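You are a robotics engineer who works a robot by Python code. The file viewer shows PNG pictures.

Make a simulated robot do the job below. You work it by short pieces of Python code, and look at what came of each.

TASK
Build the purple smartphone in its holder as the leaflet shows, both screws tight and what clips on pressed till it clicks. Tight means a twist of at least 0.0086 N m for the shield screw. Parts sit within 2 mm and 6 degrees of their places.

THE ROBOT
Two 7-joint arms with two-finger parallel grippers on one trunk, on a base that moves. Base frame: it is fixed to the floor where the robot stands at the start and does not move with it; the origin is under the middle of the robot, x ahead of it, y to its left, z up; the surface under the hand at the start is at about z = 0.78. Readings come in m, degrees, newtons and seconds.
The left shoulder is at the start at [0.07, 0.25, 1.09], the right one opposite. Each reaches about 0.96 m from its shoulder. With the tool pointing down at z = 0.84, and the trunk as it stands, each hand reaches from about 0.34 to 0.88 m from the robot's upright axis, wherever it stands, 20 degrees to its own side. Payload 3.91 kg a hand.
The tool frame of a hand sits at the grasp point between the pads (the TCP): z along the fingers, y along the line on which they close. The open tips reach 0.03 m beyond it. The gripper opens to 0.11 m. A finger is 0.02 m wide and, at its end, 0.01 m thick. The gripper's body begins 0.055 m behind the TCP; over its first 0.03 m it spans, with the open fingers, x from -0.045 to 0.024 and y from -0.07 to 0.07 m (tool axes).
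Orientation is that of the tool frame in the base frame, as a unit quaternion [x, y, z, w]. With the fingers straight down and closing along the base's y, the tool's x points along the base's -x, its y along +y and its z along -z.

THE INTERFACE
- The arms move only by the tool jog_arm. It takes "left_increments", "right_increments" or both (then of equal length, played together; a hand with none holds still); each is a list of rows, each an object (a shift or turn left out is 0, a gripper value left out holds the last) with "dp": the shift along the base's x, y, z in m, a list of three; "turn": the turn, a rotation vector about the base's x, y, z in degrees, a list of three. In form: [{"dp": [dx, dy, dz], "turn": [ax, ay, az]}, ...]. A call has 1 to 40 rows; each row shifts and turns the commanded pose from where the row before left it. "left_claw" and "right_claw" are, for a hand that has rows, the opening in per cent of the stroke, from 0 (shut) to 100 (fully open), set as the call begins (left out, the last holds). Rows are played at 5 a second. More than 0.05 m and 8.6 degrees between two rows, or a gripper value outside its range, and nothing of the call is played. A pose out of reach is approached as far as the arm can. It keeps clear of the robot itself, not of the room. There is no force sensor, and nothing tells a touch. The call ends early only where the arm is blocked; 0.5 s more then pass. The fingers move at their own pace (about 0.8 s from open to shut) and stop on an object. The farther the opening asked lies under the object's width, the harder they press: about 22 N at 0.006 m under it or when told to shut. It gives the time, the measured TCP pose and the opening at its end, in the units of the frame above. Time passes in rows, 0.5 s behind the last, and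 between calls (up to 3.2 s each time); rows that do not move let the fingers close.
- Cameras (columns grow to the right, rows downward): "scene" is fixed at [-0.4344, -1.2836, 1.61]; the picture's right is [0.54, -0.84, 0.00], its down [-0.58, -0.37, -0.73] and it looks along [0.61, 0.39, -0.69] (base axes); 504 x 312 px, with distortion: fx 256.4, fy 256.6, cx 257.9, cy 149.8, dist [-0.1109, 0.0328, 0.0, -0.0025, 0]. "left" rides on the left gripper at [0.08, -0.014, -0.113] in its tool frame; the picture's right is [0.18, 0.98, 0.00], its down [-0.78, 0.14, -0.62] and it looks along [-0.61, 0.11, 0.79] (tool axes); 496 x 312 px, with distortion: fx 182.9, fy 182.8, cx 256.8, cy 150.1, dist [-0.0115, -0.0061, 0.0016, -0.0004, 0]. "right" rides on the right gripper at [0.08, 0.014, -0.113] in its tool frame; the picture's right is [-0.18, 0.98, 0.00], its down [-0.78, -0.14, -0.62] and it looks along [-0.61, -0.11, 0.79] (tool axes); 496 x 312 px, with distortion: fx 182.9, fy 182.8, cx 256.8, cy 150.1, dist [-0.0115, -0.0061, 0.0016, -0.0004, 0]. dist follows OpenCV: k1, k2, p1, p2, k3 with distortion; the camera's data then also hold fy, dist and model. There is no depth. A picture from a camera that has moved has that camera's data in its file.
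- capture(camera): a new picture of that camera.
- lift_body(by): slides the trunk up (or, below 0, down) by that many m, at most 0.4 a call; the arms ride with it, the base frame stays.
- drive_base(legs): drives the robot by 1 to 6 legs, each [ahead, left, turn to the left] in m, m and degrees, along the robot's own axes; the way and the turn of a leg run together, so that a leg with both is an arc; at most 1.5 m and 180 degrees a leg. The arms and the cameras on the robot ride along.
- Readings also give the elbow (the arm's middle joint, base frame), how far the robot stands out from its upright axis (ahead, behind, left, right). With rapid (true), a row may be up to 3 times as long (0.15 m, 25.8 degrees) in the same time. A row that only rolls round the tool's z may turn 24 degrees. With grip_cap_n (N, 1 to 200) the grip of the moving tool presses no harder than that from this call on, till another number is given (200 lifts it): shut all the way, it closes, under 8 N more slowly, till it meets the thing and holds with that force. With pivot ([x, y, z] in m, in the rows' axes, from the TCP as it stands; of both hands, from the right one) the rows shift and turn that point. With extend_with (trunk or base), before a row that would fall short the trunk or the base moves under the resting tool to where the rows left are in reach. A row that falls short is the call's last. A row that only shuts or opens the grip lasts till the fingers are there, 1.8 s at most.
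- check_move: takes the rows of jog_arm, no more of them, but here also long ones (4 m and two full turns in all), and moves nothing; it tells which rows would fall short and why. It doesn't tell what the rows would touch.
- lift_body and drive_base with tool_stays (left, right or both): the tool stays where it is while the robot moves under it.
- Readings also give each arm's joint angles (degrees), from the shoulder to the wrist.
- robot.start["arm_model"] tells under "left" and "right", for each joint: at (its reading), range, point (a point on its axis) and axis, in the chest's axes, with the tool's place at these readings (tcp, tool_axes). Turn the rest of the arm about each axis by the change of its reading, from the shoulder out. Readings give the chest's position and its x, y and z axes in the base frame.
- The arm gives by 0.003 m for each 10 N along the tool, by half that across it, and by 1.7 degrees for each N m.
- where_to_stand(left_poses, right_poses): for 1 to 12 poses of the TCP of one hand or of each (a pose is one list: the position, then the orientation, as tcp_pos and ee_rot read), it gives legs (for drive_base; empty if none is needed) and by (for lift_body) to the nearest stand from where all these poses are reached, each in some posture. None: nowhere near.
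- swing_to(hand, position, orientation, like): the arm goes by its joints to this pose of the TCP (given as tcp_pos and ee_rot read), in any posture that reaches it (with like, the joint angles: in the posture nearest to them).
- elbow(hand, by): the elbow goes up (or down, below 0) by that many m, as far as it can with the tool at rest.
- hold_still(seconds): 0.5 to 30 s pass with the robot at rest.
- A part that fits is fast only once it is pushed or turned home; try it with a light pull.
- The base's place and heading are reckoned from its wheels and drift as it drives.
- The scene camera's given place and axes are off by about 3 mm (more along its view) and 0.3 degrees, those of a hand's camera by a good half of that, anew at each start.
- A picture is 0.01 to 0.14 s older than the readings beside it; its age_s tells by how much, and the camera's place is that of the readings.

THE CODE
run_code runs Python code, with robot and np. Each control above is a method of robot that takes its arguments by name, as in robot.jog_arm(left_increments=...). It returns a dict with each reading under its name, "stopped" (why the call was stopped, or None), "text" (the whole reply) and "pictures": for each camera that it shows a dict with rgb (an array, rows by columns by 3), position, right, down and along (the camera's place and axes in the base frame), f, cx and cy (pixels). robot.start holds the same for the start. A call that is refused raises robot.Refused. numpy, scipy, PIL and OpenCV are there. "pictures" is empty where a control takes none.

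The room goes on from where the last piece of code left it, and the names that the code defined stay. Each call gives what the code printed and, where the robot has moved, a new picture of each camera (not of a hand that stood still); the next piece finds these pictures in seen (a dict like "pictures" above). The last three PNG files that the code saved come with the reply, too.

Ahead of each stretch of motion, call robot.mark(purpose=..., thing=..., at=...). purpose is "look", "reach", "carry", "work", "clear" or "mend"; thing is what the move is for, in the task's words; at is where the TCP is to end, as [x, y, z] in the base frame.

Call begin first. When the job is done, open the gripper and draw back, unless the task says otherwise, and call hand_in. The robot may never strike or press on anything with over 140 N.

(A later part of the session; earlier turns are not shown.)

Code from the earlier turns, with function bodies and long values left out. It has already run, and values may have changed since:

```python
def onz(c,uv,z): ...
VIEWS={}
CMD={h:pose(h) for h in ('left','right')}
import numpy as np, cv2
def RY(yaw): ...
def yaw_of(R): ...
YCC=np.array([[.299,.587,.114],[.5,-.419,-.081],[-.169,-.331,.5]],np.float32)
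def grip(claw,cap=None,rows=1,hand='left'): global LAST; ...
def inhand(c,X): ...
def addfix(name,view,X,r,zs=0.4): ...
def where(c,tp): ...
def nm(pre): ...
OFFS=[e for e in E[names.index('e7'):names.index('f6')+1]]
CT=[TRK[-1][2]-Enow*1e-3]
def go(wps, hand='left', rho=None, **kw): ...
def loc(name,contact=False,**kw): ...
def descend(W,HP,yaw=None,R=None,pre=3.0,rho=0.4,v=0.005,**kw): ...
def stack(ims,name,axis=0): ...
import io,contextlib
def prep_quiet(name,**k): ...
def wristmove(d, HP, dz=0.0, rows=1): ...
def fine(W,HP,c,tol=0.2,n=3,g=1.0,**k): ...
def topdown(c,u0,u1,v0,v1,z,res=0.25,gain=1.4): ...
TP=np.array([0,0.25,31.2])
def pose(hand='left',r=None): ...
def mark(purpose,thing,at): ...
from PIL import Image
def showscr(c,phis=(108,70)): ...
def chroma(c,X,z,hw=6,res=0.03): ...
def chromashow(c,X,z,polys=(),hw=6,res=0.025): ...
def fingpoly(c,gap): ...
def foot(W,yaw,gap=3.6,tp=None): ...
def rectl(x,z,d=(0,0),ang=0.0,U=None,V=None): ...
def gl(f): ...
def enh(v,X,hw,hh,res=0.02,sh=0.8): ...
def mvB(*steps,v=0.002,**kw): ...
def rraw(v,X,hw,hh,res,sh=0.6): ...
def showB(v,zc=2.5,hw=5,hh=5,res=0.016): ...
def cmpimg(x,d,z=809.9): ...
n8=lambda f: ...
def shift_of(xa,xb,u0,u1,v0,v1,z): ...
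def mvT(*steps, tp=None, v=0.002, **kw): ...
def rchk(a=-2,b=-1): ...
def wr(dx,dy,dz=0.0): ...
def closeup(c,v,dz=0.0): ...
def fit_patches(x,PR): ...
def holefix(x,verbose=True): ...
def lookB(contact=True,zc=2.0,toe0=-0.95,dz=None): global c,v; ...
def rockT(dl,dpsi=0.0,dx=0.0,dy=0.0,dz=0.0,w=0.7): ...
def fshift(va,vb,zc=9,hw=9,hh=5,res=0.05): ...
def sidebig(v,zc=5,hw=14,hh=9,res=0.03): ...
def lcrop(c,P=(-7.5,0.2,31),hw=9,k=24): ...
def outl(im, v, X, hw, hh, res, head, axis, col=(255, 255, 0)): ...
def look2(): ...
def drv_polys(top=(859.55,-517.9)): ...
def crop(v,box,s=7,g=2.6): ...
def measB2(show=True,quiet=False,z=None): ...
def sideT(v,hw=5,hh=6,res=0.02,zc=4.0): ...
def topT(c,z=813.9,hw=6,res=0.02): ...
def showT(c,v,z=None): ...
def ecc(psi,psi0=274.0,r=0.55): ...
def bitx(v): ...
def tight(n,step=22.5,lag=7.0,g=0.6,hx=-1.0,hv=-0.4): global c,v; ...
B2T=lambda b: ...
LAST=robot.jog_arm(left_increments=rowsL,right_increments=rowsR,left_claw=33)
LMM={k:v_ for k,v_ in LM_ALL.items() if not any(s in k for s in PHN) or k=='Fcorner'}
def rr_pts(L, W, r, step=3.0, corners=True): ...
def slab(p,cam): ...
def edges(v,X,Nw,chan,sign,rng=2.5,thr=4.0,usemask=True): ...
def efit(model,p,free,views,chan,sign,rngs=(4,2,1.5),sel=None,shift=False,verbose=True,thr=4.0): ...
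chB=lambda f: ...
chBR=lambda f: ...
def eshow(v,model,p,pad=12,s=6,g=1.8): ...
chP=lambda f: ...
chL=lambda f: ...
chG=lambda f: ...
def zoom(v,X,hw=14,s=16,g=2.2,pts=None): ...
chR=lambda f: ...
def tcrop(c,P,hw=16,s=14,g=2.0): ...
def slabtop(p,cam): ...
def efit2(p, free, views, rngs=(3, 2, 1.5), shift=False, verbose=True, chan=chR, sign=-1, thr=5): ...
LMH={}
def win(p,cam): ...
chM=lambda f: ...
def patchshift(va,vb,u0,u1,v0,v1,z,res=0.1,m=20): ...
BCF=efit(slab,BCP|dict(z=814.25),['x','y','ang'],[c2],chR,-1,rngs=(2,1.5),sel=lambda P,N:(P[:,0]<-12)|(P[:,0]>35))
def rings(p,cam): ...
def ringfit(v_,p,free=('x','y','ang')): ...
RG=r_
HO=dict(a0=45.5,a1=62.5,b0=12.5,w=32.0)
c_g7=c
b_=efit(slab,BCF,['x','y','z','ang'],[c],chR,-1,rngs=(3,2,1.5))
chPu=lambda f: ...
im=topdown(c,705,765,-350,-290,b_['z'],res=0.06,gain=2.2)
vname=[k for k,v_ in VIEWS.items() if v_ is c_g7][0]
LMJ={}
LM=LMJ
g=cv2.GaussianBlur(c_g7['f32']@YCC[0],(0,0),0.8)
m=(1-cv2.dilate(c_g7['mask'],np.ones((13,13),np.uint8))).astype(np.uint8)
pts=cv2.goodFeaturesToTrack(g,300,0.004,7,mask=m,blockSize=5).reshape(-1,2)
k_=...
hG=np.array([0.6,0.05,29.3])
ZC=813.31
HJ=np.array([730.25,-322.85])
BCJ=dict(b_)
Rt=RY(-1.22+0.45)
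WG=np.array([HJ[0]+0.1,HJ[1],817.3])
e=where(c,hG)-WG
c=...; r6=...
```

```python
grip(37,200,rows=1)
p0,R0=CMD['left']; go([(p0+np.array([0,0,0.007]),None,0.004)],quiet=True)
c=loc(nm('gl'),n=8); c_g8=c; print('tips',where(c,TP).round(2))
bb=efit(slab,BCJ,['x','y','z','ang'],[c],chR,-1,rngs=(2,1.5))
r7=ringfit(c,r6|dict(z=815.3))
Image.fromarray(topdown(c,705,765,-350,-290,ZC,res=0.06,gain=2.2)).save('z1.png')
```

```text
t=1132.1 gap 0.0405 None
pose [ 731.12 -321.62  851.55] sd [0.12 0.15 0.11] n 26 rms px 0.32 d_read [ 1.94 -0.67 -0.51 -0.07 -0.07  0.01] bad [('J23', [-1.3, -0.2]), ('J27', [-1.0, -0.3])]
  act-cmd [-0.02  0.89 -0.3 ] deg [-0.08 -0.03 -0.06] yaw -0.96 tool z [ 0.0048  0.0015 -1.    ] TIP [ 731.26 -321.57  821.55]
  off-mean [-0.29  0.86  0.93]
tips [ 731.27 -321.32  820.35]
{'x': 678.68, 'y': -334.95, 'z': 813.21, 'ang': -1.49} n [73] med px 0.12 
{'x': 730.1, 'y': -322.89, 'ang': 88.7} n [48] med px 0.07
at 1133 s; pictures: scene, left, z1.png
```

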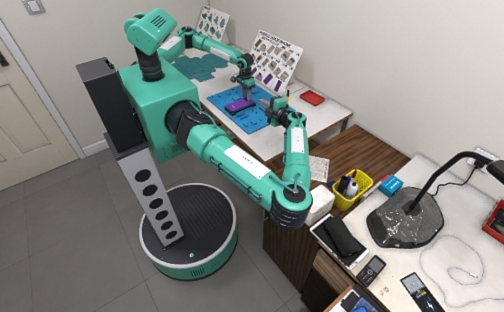

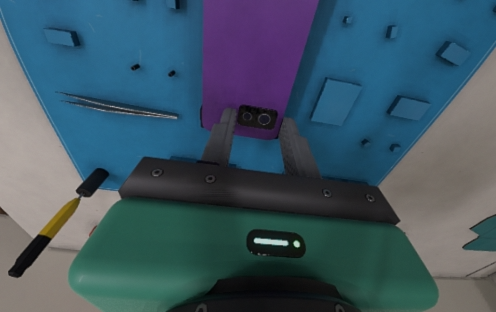

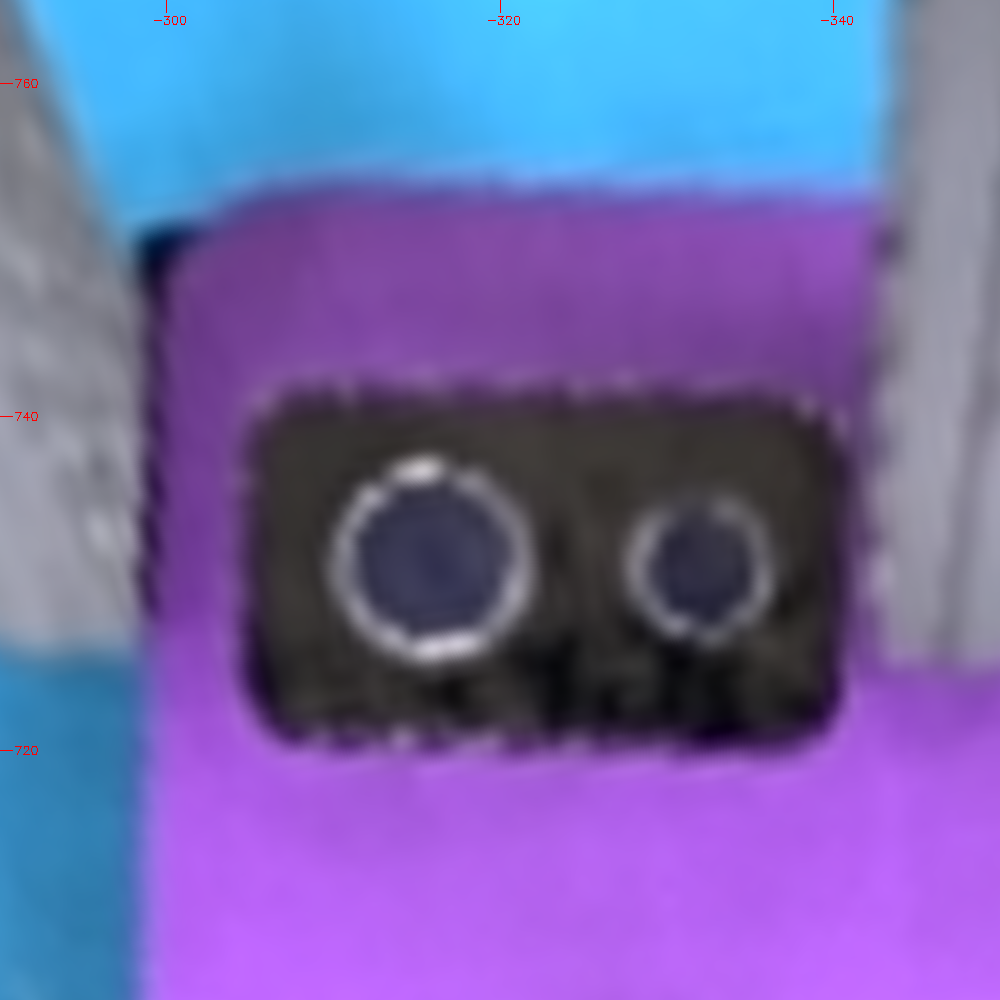

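```python
mark('work','camera glass',np.array([0.7296,-0.3231,0.8465]))
grip(8,200,rows=1)
p0,R0=CMD['left']; t_=where(c,TP+[-0.7,0,0]); d=np.array([730.3,-322.9])-t_[:2]
go([(p0+np.array([d[0]*0.6,d[1]*0.7,-1.5])*1e-3,None,0.002),(p0+np.array([d[0]*0.6,d[1]*0.7,-(t_[2]-814.8)])*1e-3,None,0.002)],quiet=True)
ca=loc(nm('press'),contact=True); print(where(ca,TP+[-0.7,0,0]).round(2))
p0,R0=CMD['left']
go([(p0+np.array([0,0.0007,-0.0070]),None,0.002)],quiet=True,hold=1)
cb=loc(nm('press'),contact=True); print(where(cb,TP+[-0.7,0,0]).round(2),'force about %.0f N'%((cb['off'][2]-0.9)*3.3))
stack([topdown(x_,705,765,-350,-290,ZC,res=0.08,gain=2.2) for x_ in (ca,cb)],'z1.png',axis=1)
```

```text
t=1133.5 gap 0.0091 None
pose [ 729.84 -323.47  845.9 ] sd [0.1  0.13 0.09] n 29 rms px 0.22 d_read [ 2.63 -0.34 -0.82 -0.   -0.03  0.09] bad [('J22', [0.9, 0.3])]
  act-cmd [-0.27 -0.76 -0.09] deg [0.11 0.17 0.05] yaw -0.91 tool z [ 0.0017  0.0035 -1.    ] TIP [ 729.9  -323.37  815.9 ]
  off-mean [-0.56  0.1   0.83]
[ 730.6  -323.13  814.71]
pose [ 729.6  -323.39  845.28] sd [0.1  0.14 0.1 ] n 27 rms px 0.42 d_read [ 2.54 -0.86 -0.7   0.   -0.01 -0.  ] bad [('J19', [-0.9, -0.4]), ('J22', [0.8, 0.3]), ('J24', [-0.9, -0.3]), ('J27', [-0.9, -0.3]), ('J28', [1.6, 0.5])]
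  act-cmd [-0.24 -0.62  6.38] deg [-0.21 -0.46  0.  ] yaw -0.91 tool z [ 0.0098 -0.0002 -1.    ] TIP [ 729.89 -323.4   815.28]
  off-mean [-0.8  -0.51  7.21]
[ 730.61 -323.16  814.09] force about 21 N
at 1136 s; pictures: scene, left, z1.png
```

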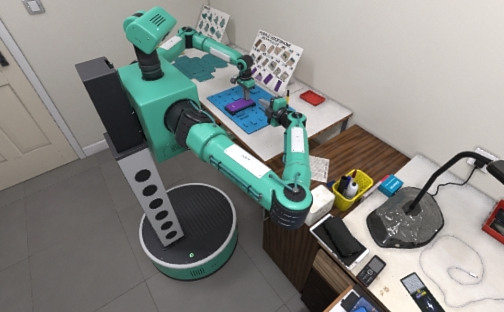

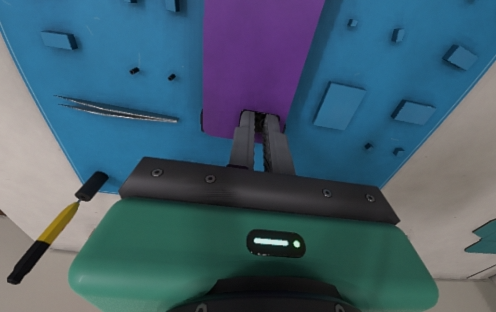

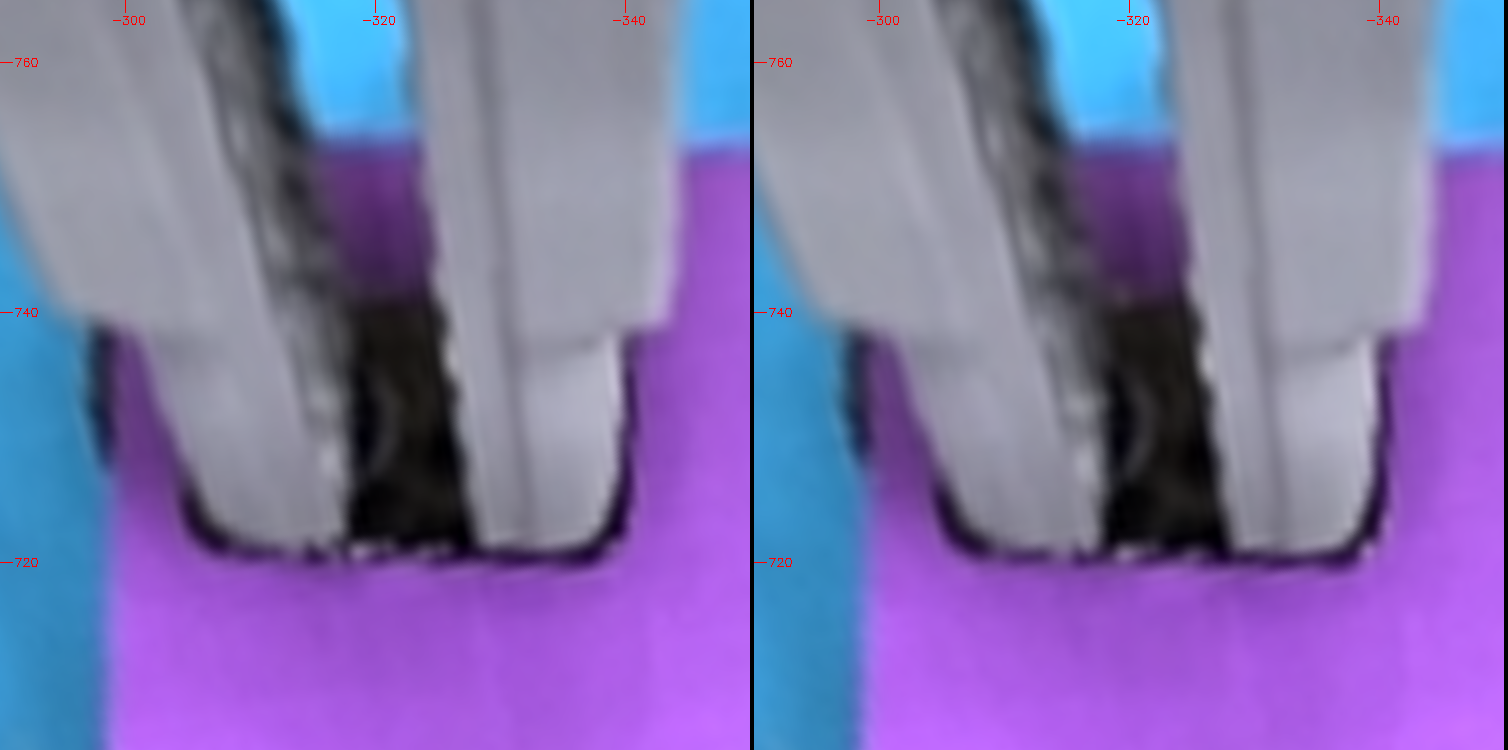

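```python
p0,R0=CMD['left']
go([(p0+np.array([0,-0.0007,0.0098]),None,0.005)],quiet=True)
c=loc(nm('s'),n=4); print(where(c,TP).round(2))
assert where(c,TP)[2]>815.2
grip(37,200,rows=1)
c=prep_quiet(nm('s')); c_g9=c; r8=ringfit(c,r7|dict(z=814.4)); r7b=ringfit(c_g8,r7|dict(z=814.4))
p0,R0=CMD['left']; t_=where(c,TP)
go([(p0+np.array([0,0,(813.6-t_[2])*1e-3]),None,0.002)],quiet=True)
c=loc(nm('s'),n=6,contact=True); print(where(c,TP).round(2)); efit(slab,BCJ,['x','y','z','ang'],[c],chR,-1,rngs=(2,1.5))
stack([topdown(x_,705,765,-350,-290,ZC,res=0.08,gain=2.2) for x_ in (c_g8,c_g9)],'z1.png',axis=1)
```

```text
pose [ 728.86 -322.71  848.79] sd [0.1  0.13 0.09] n 29 rms px 0.22 d_read [ 2.91 -0.87 -0.88  0.    0.04  0.02] bad []
  act-cmd [-0.74  1.38 -6.29] deg [0.11 0.22 0.02] yaw -0.89 tool z [ 0.0059  0.0018 -1.    ] TIP [ 729.03 -322.66  818.79]
  off-mean [-1.54  0.87  0.92]
[ 729.05 -322.41  817.59]
t=1137.2 gap 0.0401 None
{'x': 730.43, 'y': -322.81, 'ang': 88.66} n [48] med px 0.08 
{'x': 730.58, 'y': -322.82, 'ang': 88.73} n [48] med px 0.07 
pose [ 729.74 -324.41  845.82] sd [0.09 0.13 0.09] n 30 rms px 0.25 d_read [ 3.53 -0.71 -1.18  0.06 -0.    0.02] bad [('J19', [0.7, -0.2]), ('J21', [0.8, 0.0]), ('J22', [0.8, 0.3])]
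  act-cmd [ 0.86 -1.57  1.02] deg [0.07 0.05 0.04] yaw -0.88 tool z [ 0.0046  0.0032 -1.    ] TIP [ 729.87 -324.31  815.82]
  off-mean [-0.66 -0.83  2.43]
[ 729.88 -324.06  814.62]
{'x': 678.7, 'y': -334.88, 'z': 813.15, 'ang': -1.28} n [71] med px 0.08
at 1138 s; pictures: scene, left, z1.png
```

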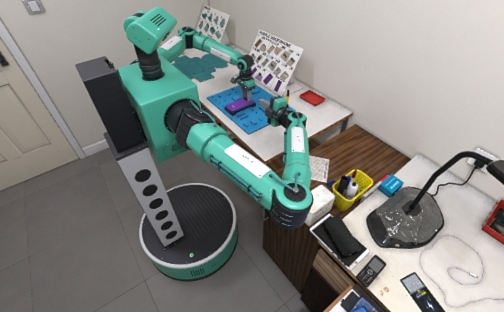

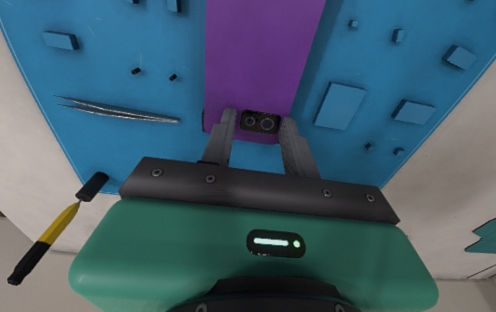

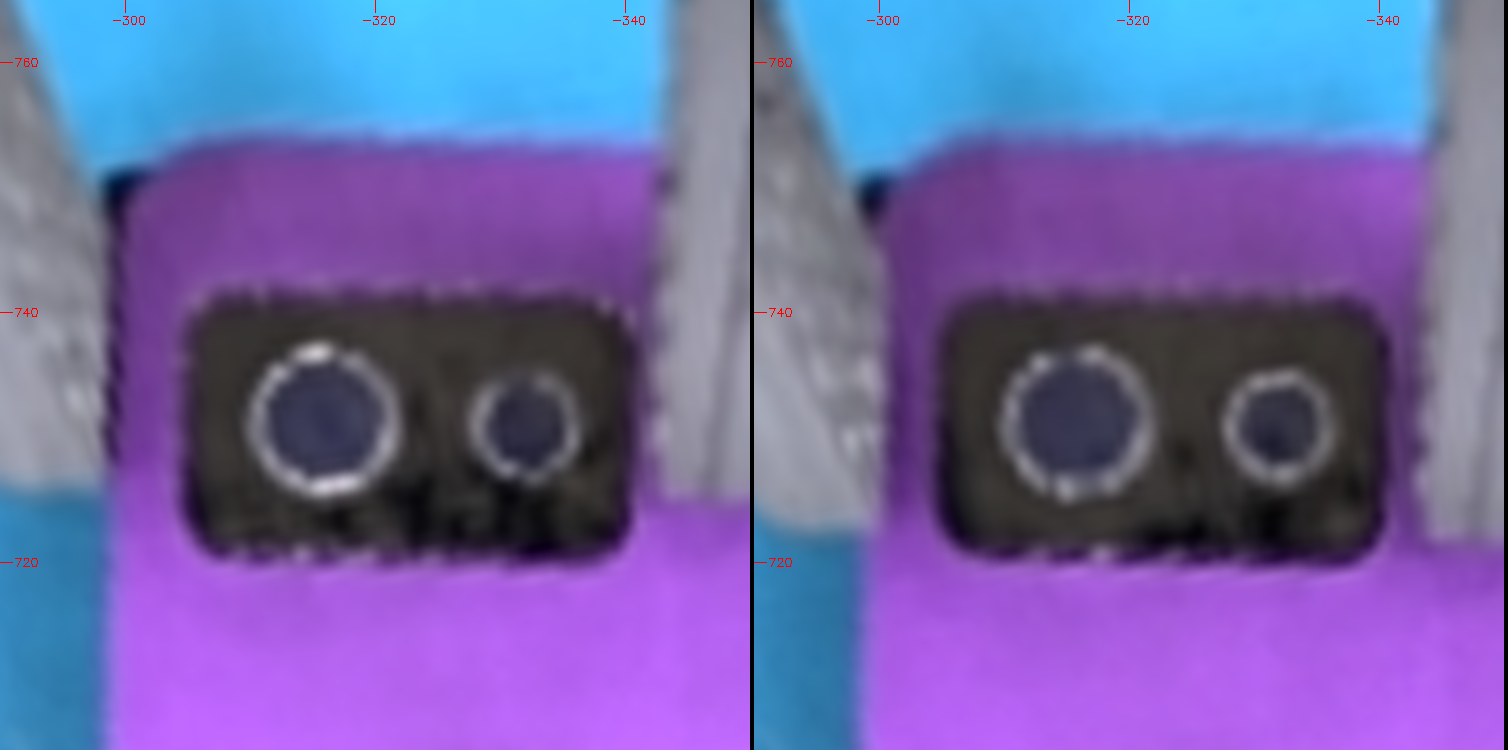

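```python
wristmove([0.0,1.1],TP,dz=-0.4)
c=loc(nm('s'),n=6,contact=True); t_=where(c,TP); print(t_.round(2))
if t_[2]>813.75:
    p0,R0=CMD['left']; go([(p0+np.array([0,0,(813.45-t_[2])*1e-3]),None,0.002)],quiet=True)
    c=loc(nm('s'),n=6,contact=True); t_=where(c,TP); print(t_.round(2))
r8=ringfit(c,r8)
```

```text
pose [ 729.1  -322.96  844.59] sd [0.1  0.13 0.09] n 29 rms px 0.35 d_read [ 1.75 -0.63 -0.72 -0.04 -0.    0.06] bad [('J18', [-0.7, 0.1]), ('J19', [0.7, -0.2]), ('J21', [1.2, 0.1]), ('J22', [0.9, 0.8]), ('J28', [-1.0, -0.2])]
  act-cmd [-0.64  0.5  -0.84] deg [-0.35 -0.01 -0.04] yaw -0.92 tool z [ 0.0048  0.0021 -1.    ] TIP [ 729.24 -322.9   814.59]
  off-mean [-1.3  -0.33  1.59]
[ 729.25 -322.65  813.39]
{'x': 730.5, 'y': -322.71, 'ang': 89.09} n [48] med px 0.14
at 1139 s; pictures: scene
```

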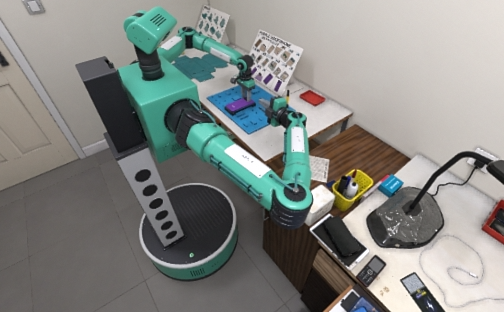

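```python
grip(29,3,rows=3)
c1=loc(nm('s'),n=6,contact=True); print(where(c1,TP).round(2),c1['gap']); ringfit(c1,r8)
if 0.0345<c1['gap']<0.0368:
    p0,R0=CMD['left']; go([(p0+np.array([0,0,0.0036]),None,0.0015)],quiet=True)
    c2=loc(nm('s'),n=6,contact=True); print(where(c2,TP).round(2),c2['gap']); r9=ringfit(c2,r8)
    stack([topdown(x_,705,765,-350,-290,ZC,res=0.08,gain=2.2) for x_ in (c1,c2)],'z1.png',axis=1)
```

```text
t=1140.0 gap 0.0359 None
pose [ 729.4  -323.05  844.59] sd [0.1  0.14 0.09] n 28 rms px 0.29 d_read [ 2.64 -1.36 -1.35 -0.1  -0.01  0.04] bad [('J17', [0.8, 0.8]), ('J27', [0.8, -0.0])]
  act-cmd [ 0.3  -0.09  0.  ] deg [0.17 0.13 0.02] yaw -0.90 tool z [ 0.0025  0.0051 -1.    ] TIP [ 729.48 -322.9   814.59]
  off-mean [-1.   -0.42  1.59]
[ 729.48 -322.64  813.39] 0.0359
{'x': 730.44, 'y': -322.94, 'ang': 88.71} n [48] med px 0.10 
pose [ 729.75 -323.4   847.87] sd [0.1  0.13 0.09] n 30 rms px 0.29 d_read [ 2.81 -1.   -1.34 -0.03 -0.02  0.07] bad [('J19', [0.8, -0.1]), ('J21', [0.9, 0.0]), ('J27', [0.8, -0.0])]
  act-cmd [ 0.35 -0.35 -0.32] deg [-0.02  0.02  0.03] yaw -0.87 tool z [ 0.0022  0.0048 -1.    ] TIP [ 729.81 -323.26  817.87]
  off-mean [-0.65 -0.77  1.28]
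[ 729.82 -323.    816.67] 0.0337
{'x': 730.43, 'y': -322.53, 'ang': 88.45} n [48] med px 0.11
at 1141 s; pictures: scene, left, z1.png
```

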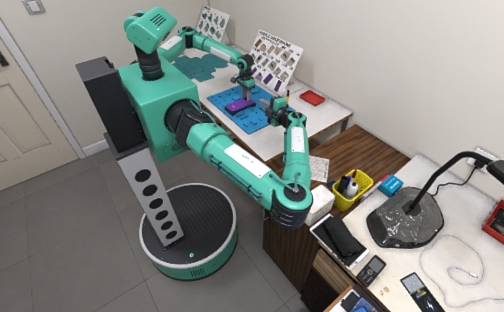

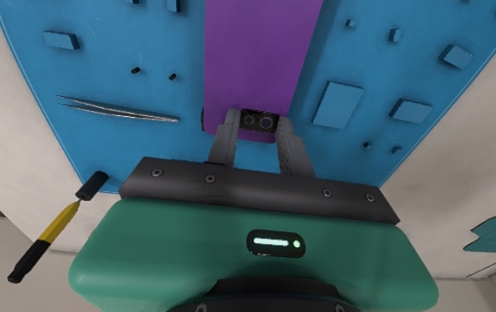

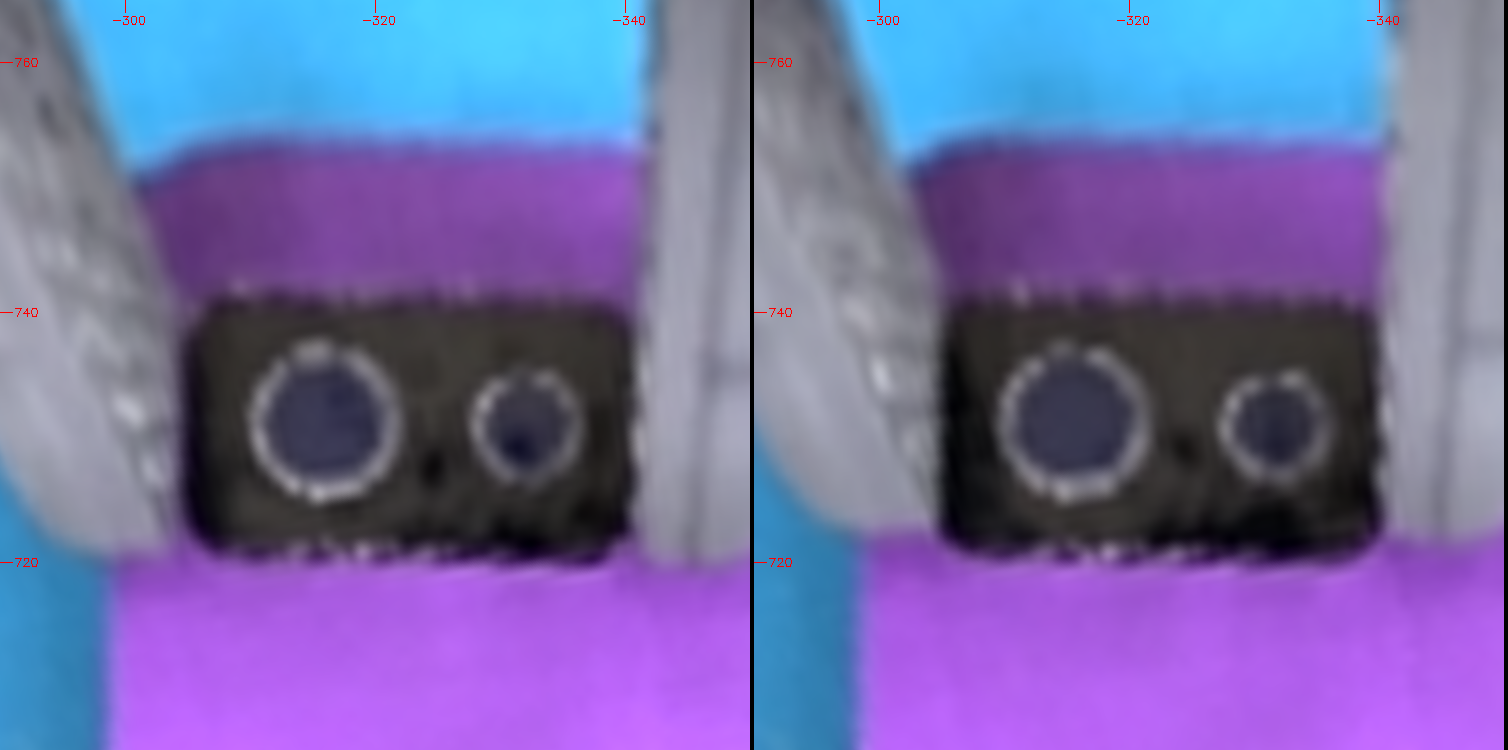

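```python
p0,R0=CMD['left']
mark('clear','purple smartphone',(660,-300,960))
r=go([(p0+np.array([0,0,0.02]),R0),(np.array([0.660,-0.300,0.960]),R0)],claw=100,grip_cap_n=200,quiet=True)
print(LAST['text'] if isinstance(LAST,dict) else r)
```

```text
clock: 1142.2
left_tcp_pos: [0.5287, -0.5069, 0.9593]
left_ee_rot: [0.172, 0.985, 0.002, 0.001]
left_finger_gap: 0.1101
left_joint angles: [107.1, 43.9, -98.8, 118.8, -78.1, 87.1, -106.4]
left_elbow: [0.5249, -0.1372, 1.1687]
right_tcp_pos: [0.3307, -0.8265, 1.0231]
right_ee_rot: [0.698, -0.199, 0.068, -0.684]
right_finger_gap: 0.0
right_joint angles: [60.7, 83.4, -67.4, 130.1, -8.1, 41.8, 9.1]
right_elbow: [-0.08, -1.1476, 1.0546]
left joints allow a turn about the tool's z of: [60.0, -290.0]
trunk travel left (down, up): [-0.517, 0.423]
robot x, y, heading: [0.0171, -0.4949, -19.9]
stands out: [0.535, 0.29, 0.586, 0.721]
chest position: [0.0172, -0.4981, 1.0807]
chest axes: [[0.9407, -0.3392, -0.0033], [0.3392, 0.9407, 0.0008], [0.0029, -0.0019, 1.0]]
at 1142 s; pictures: scene, left
```

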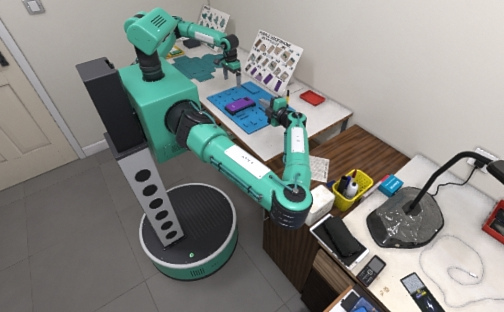

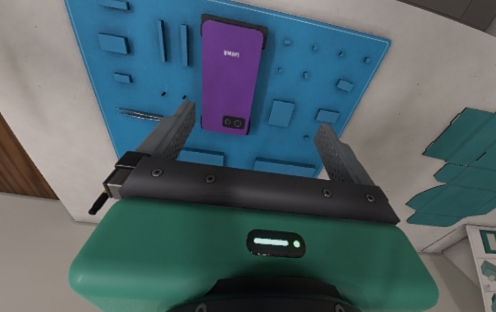

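```python
from PIL import Image
a=robot.capture(camera='left')['pictures']['left']['rgb']
Image.fromarray(np.asarray(a).astype('uint8')).crop((70,0,410,220)).resize((1360,880),Image.LANCZOS).save('fin_left.png')
s=robot.capture(camera='scene')['pictures']['scene']['rgb']
Image.fromarray(np.asarray(s).astype('uint8')).crop((180,10,360,160)).resize((1260,1050),Image.LANCZOS).save('fin_scene.png')
```

```text
at 1142 s; pictures: fin_left.png, fin_scene.png
```

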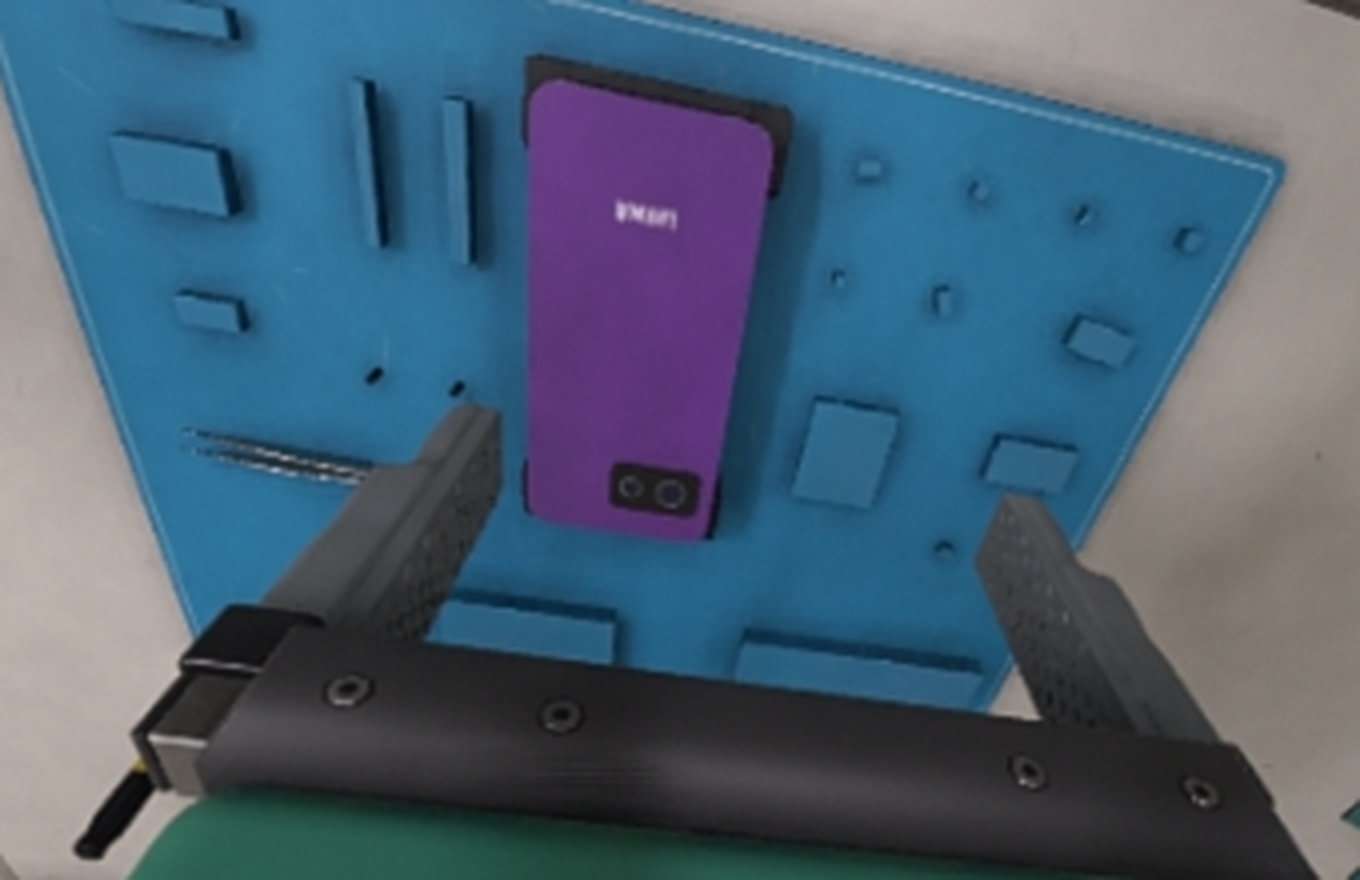

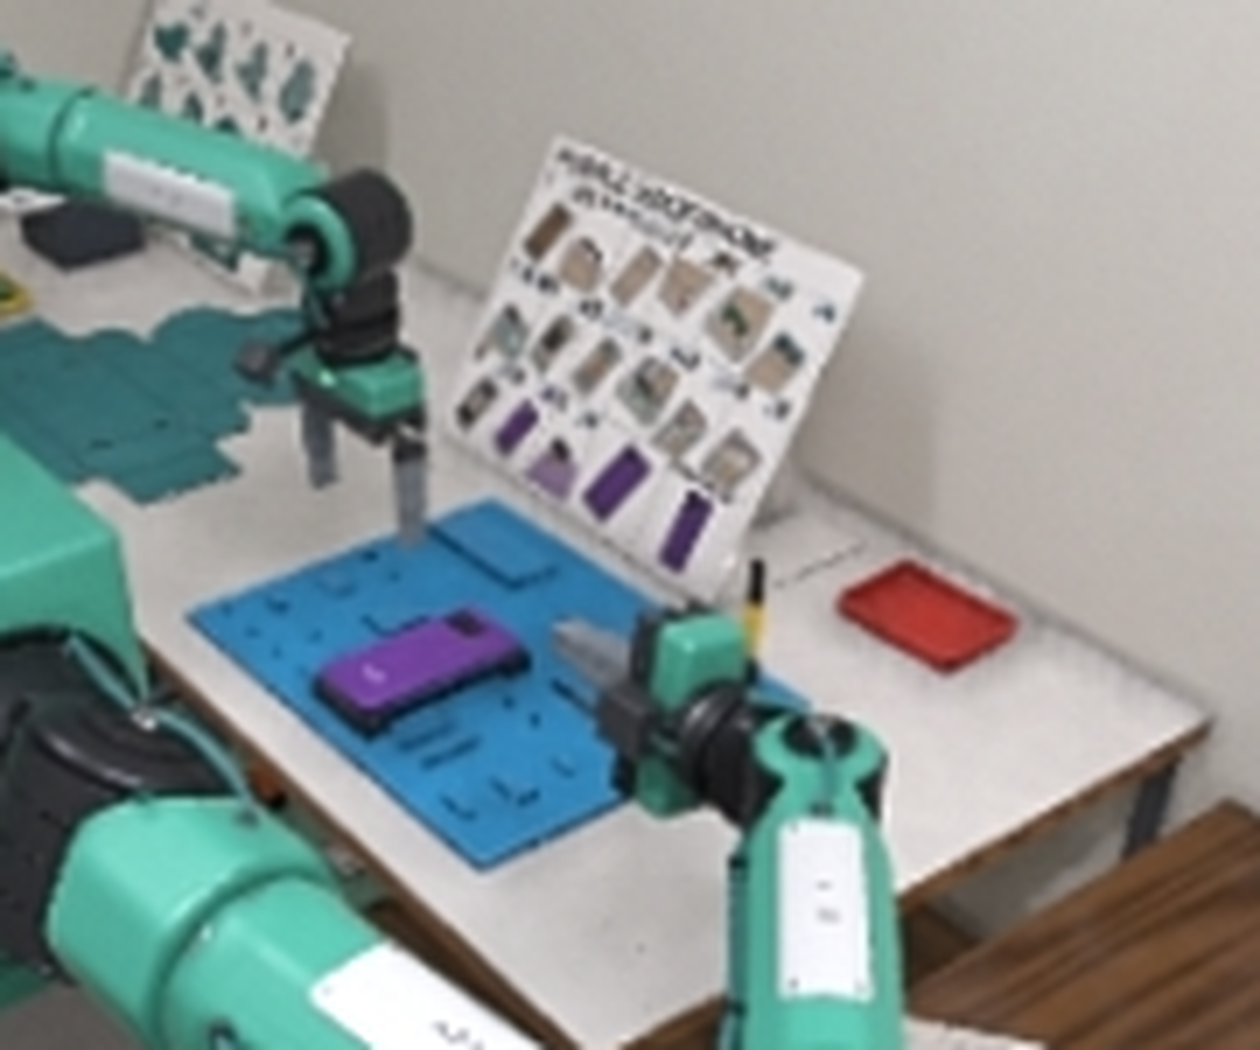

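```python
robot.mark(purpose='clear',thing='purple smartphone',at=[0.3307,-0.8265,1.0231])
grip(100,200,rows=1,hand='right')
print(LAST['right_tcp_pos'],LAST['left_tcp_pos'],LAST['left_finger_gap'])
```

```text
t=1143.2 gap 0.1098 None
[0.3305, -0.826, 1.0229] [0.5285, -0.5069, 0.9594] 0.1101
at 1143 s; pictures: scene, right
```

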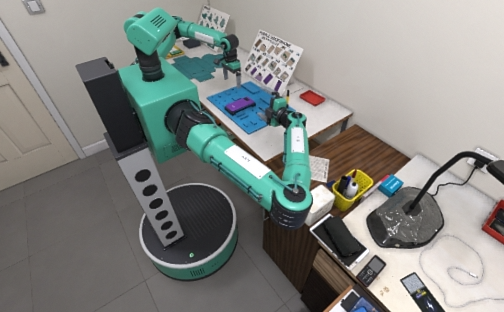

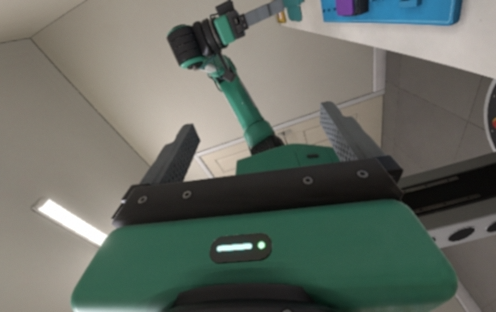

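Request:
hand_in()

```text
Handed in.
```

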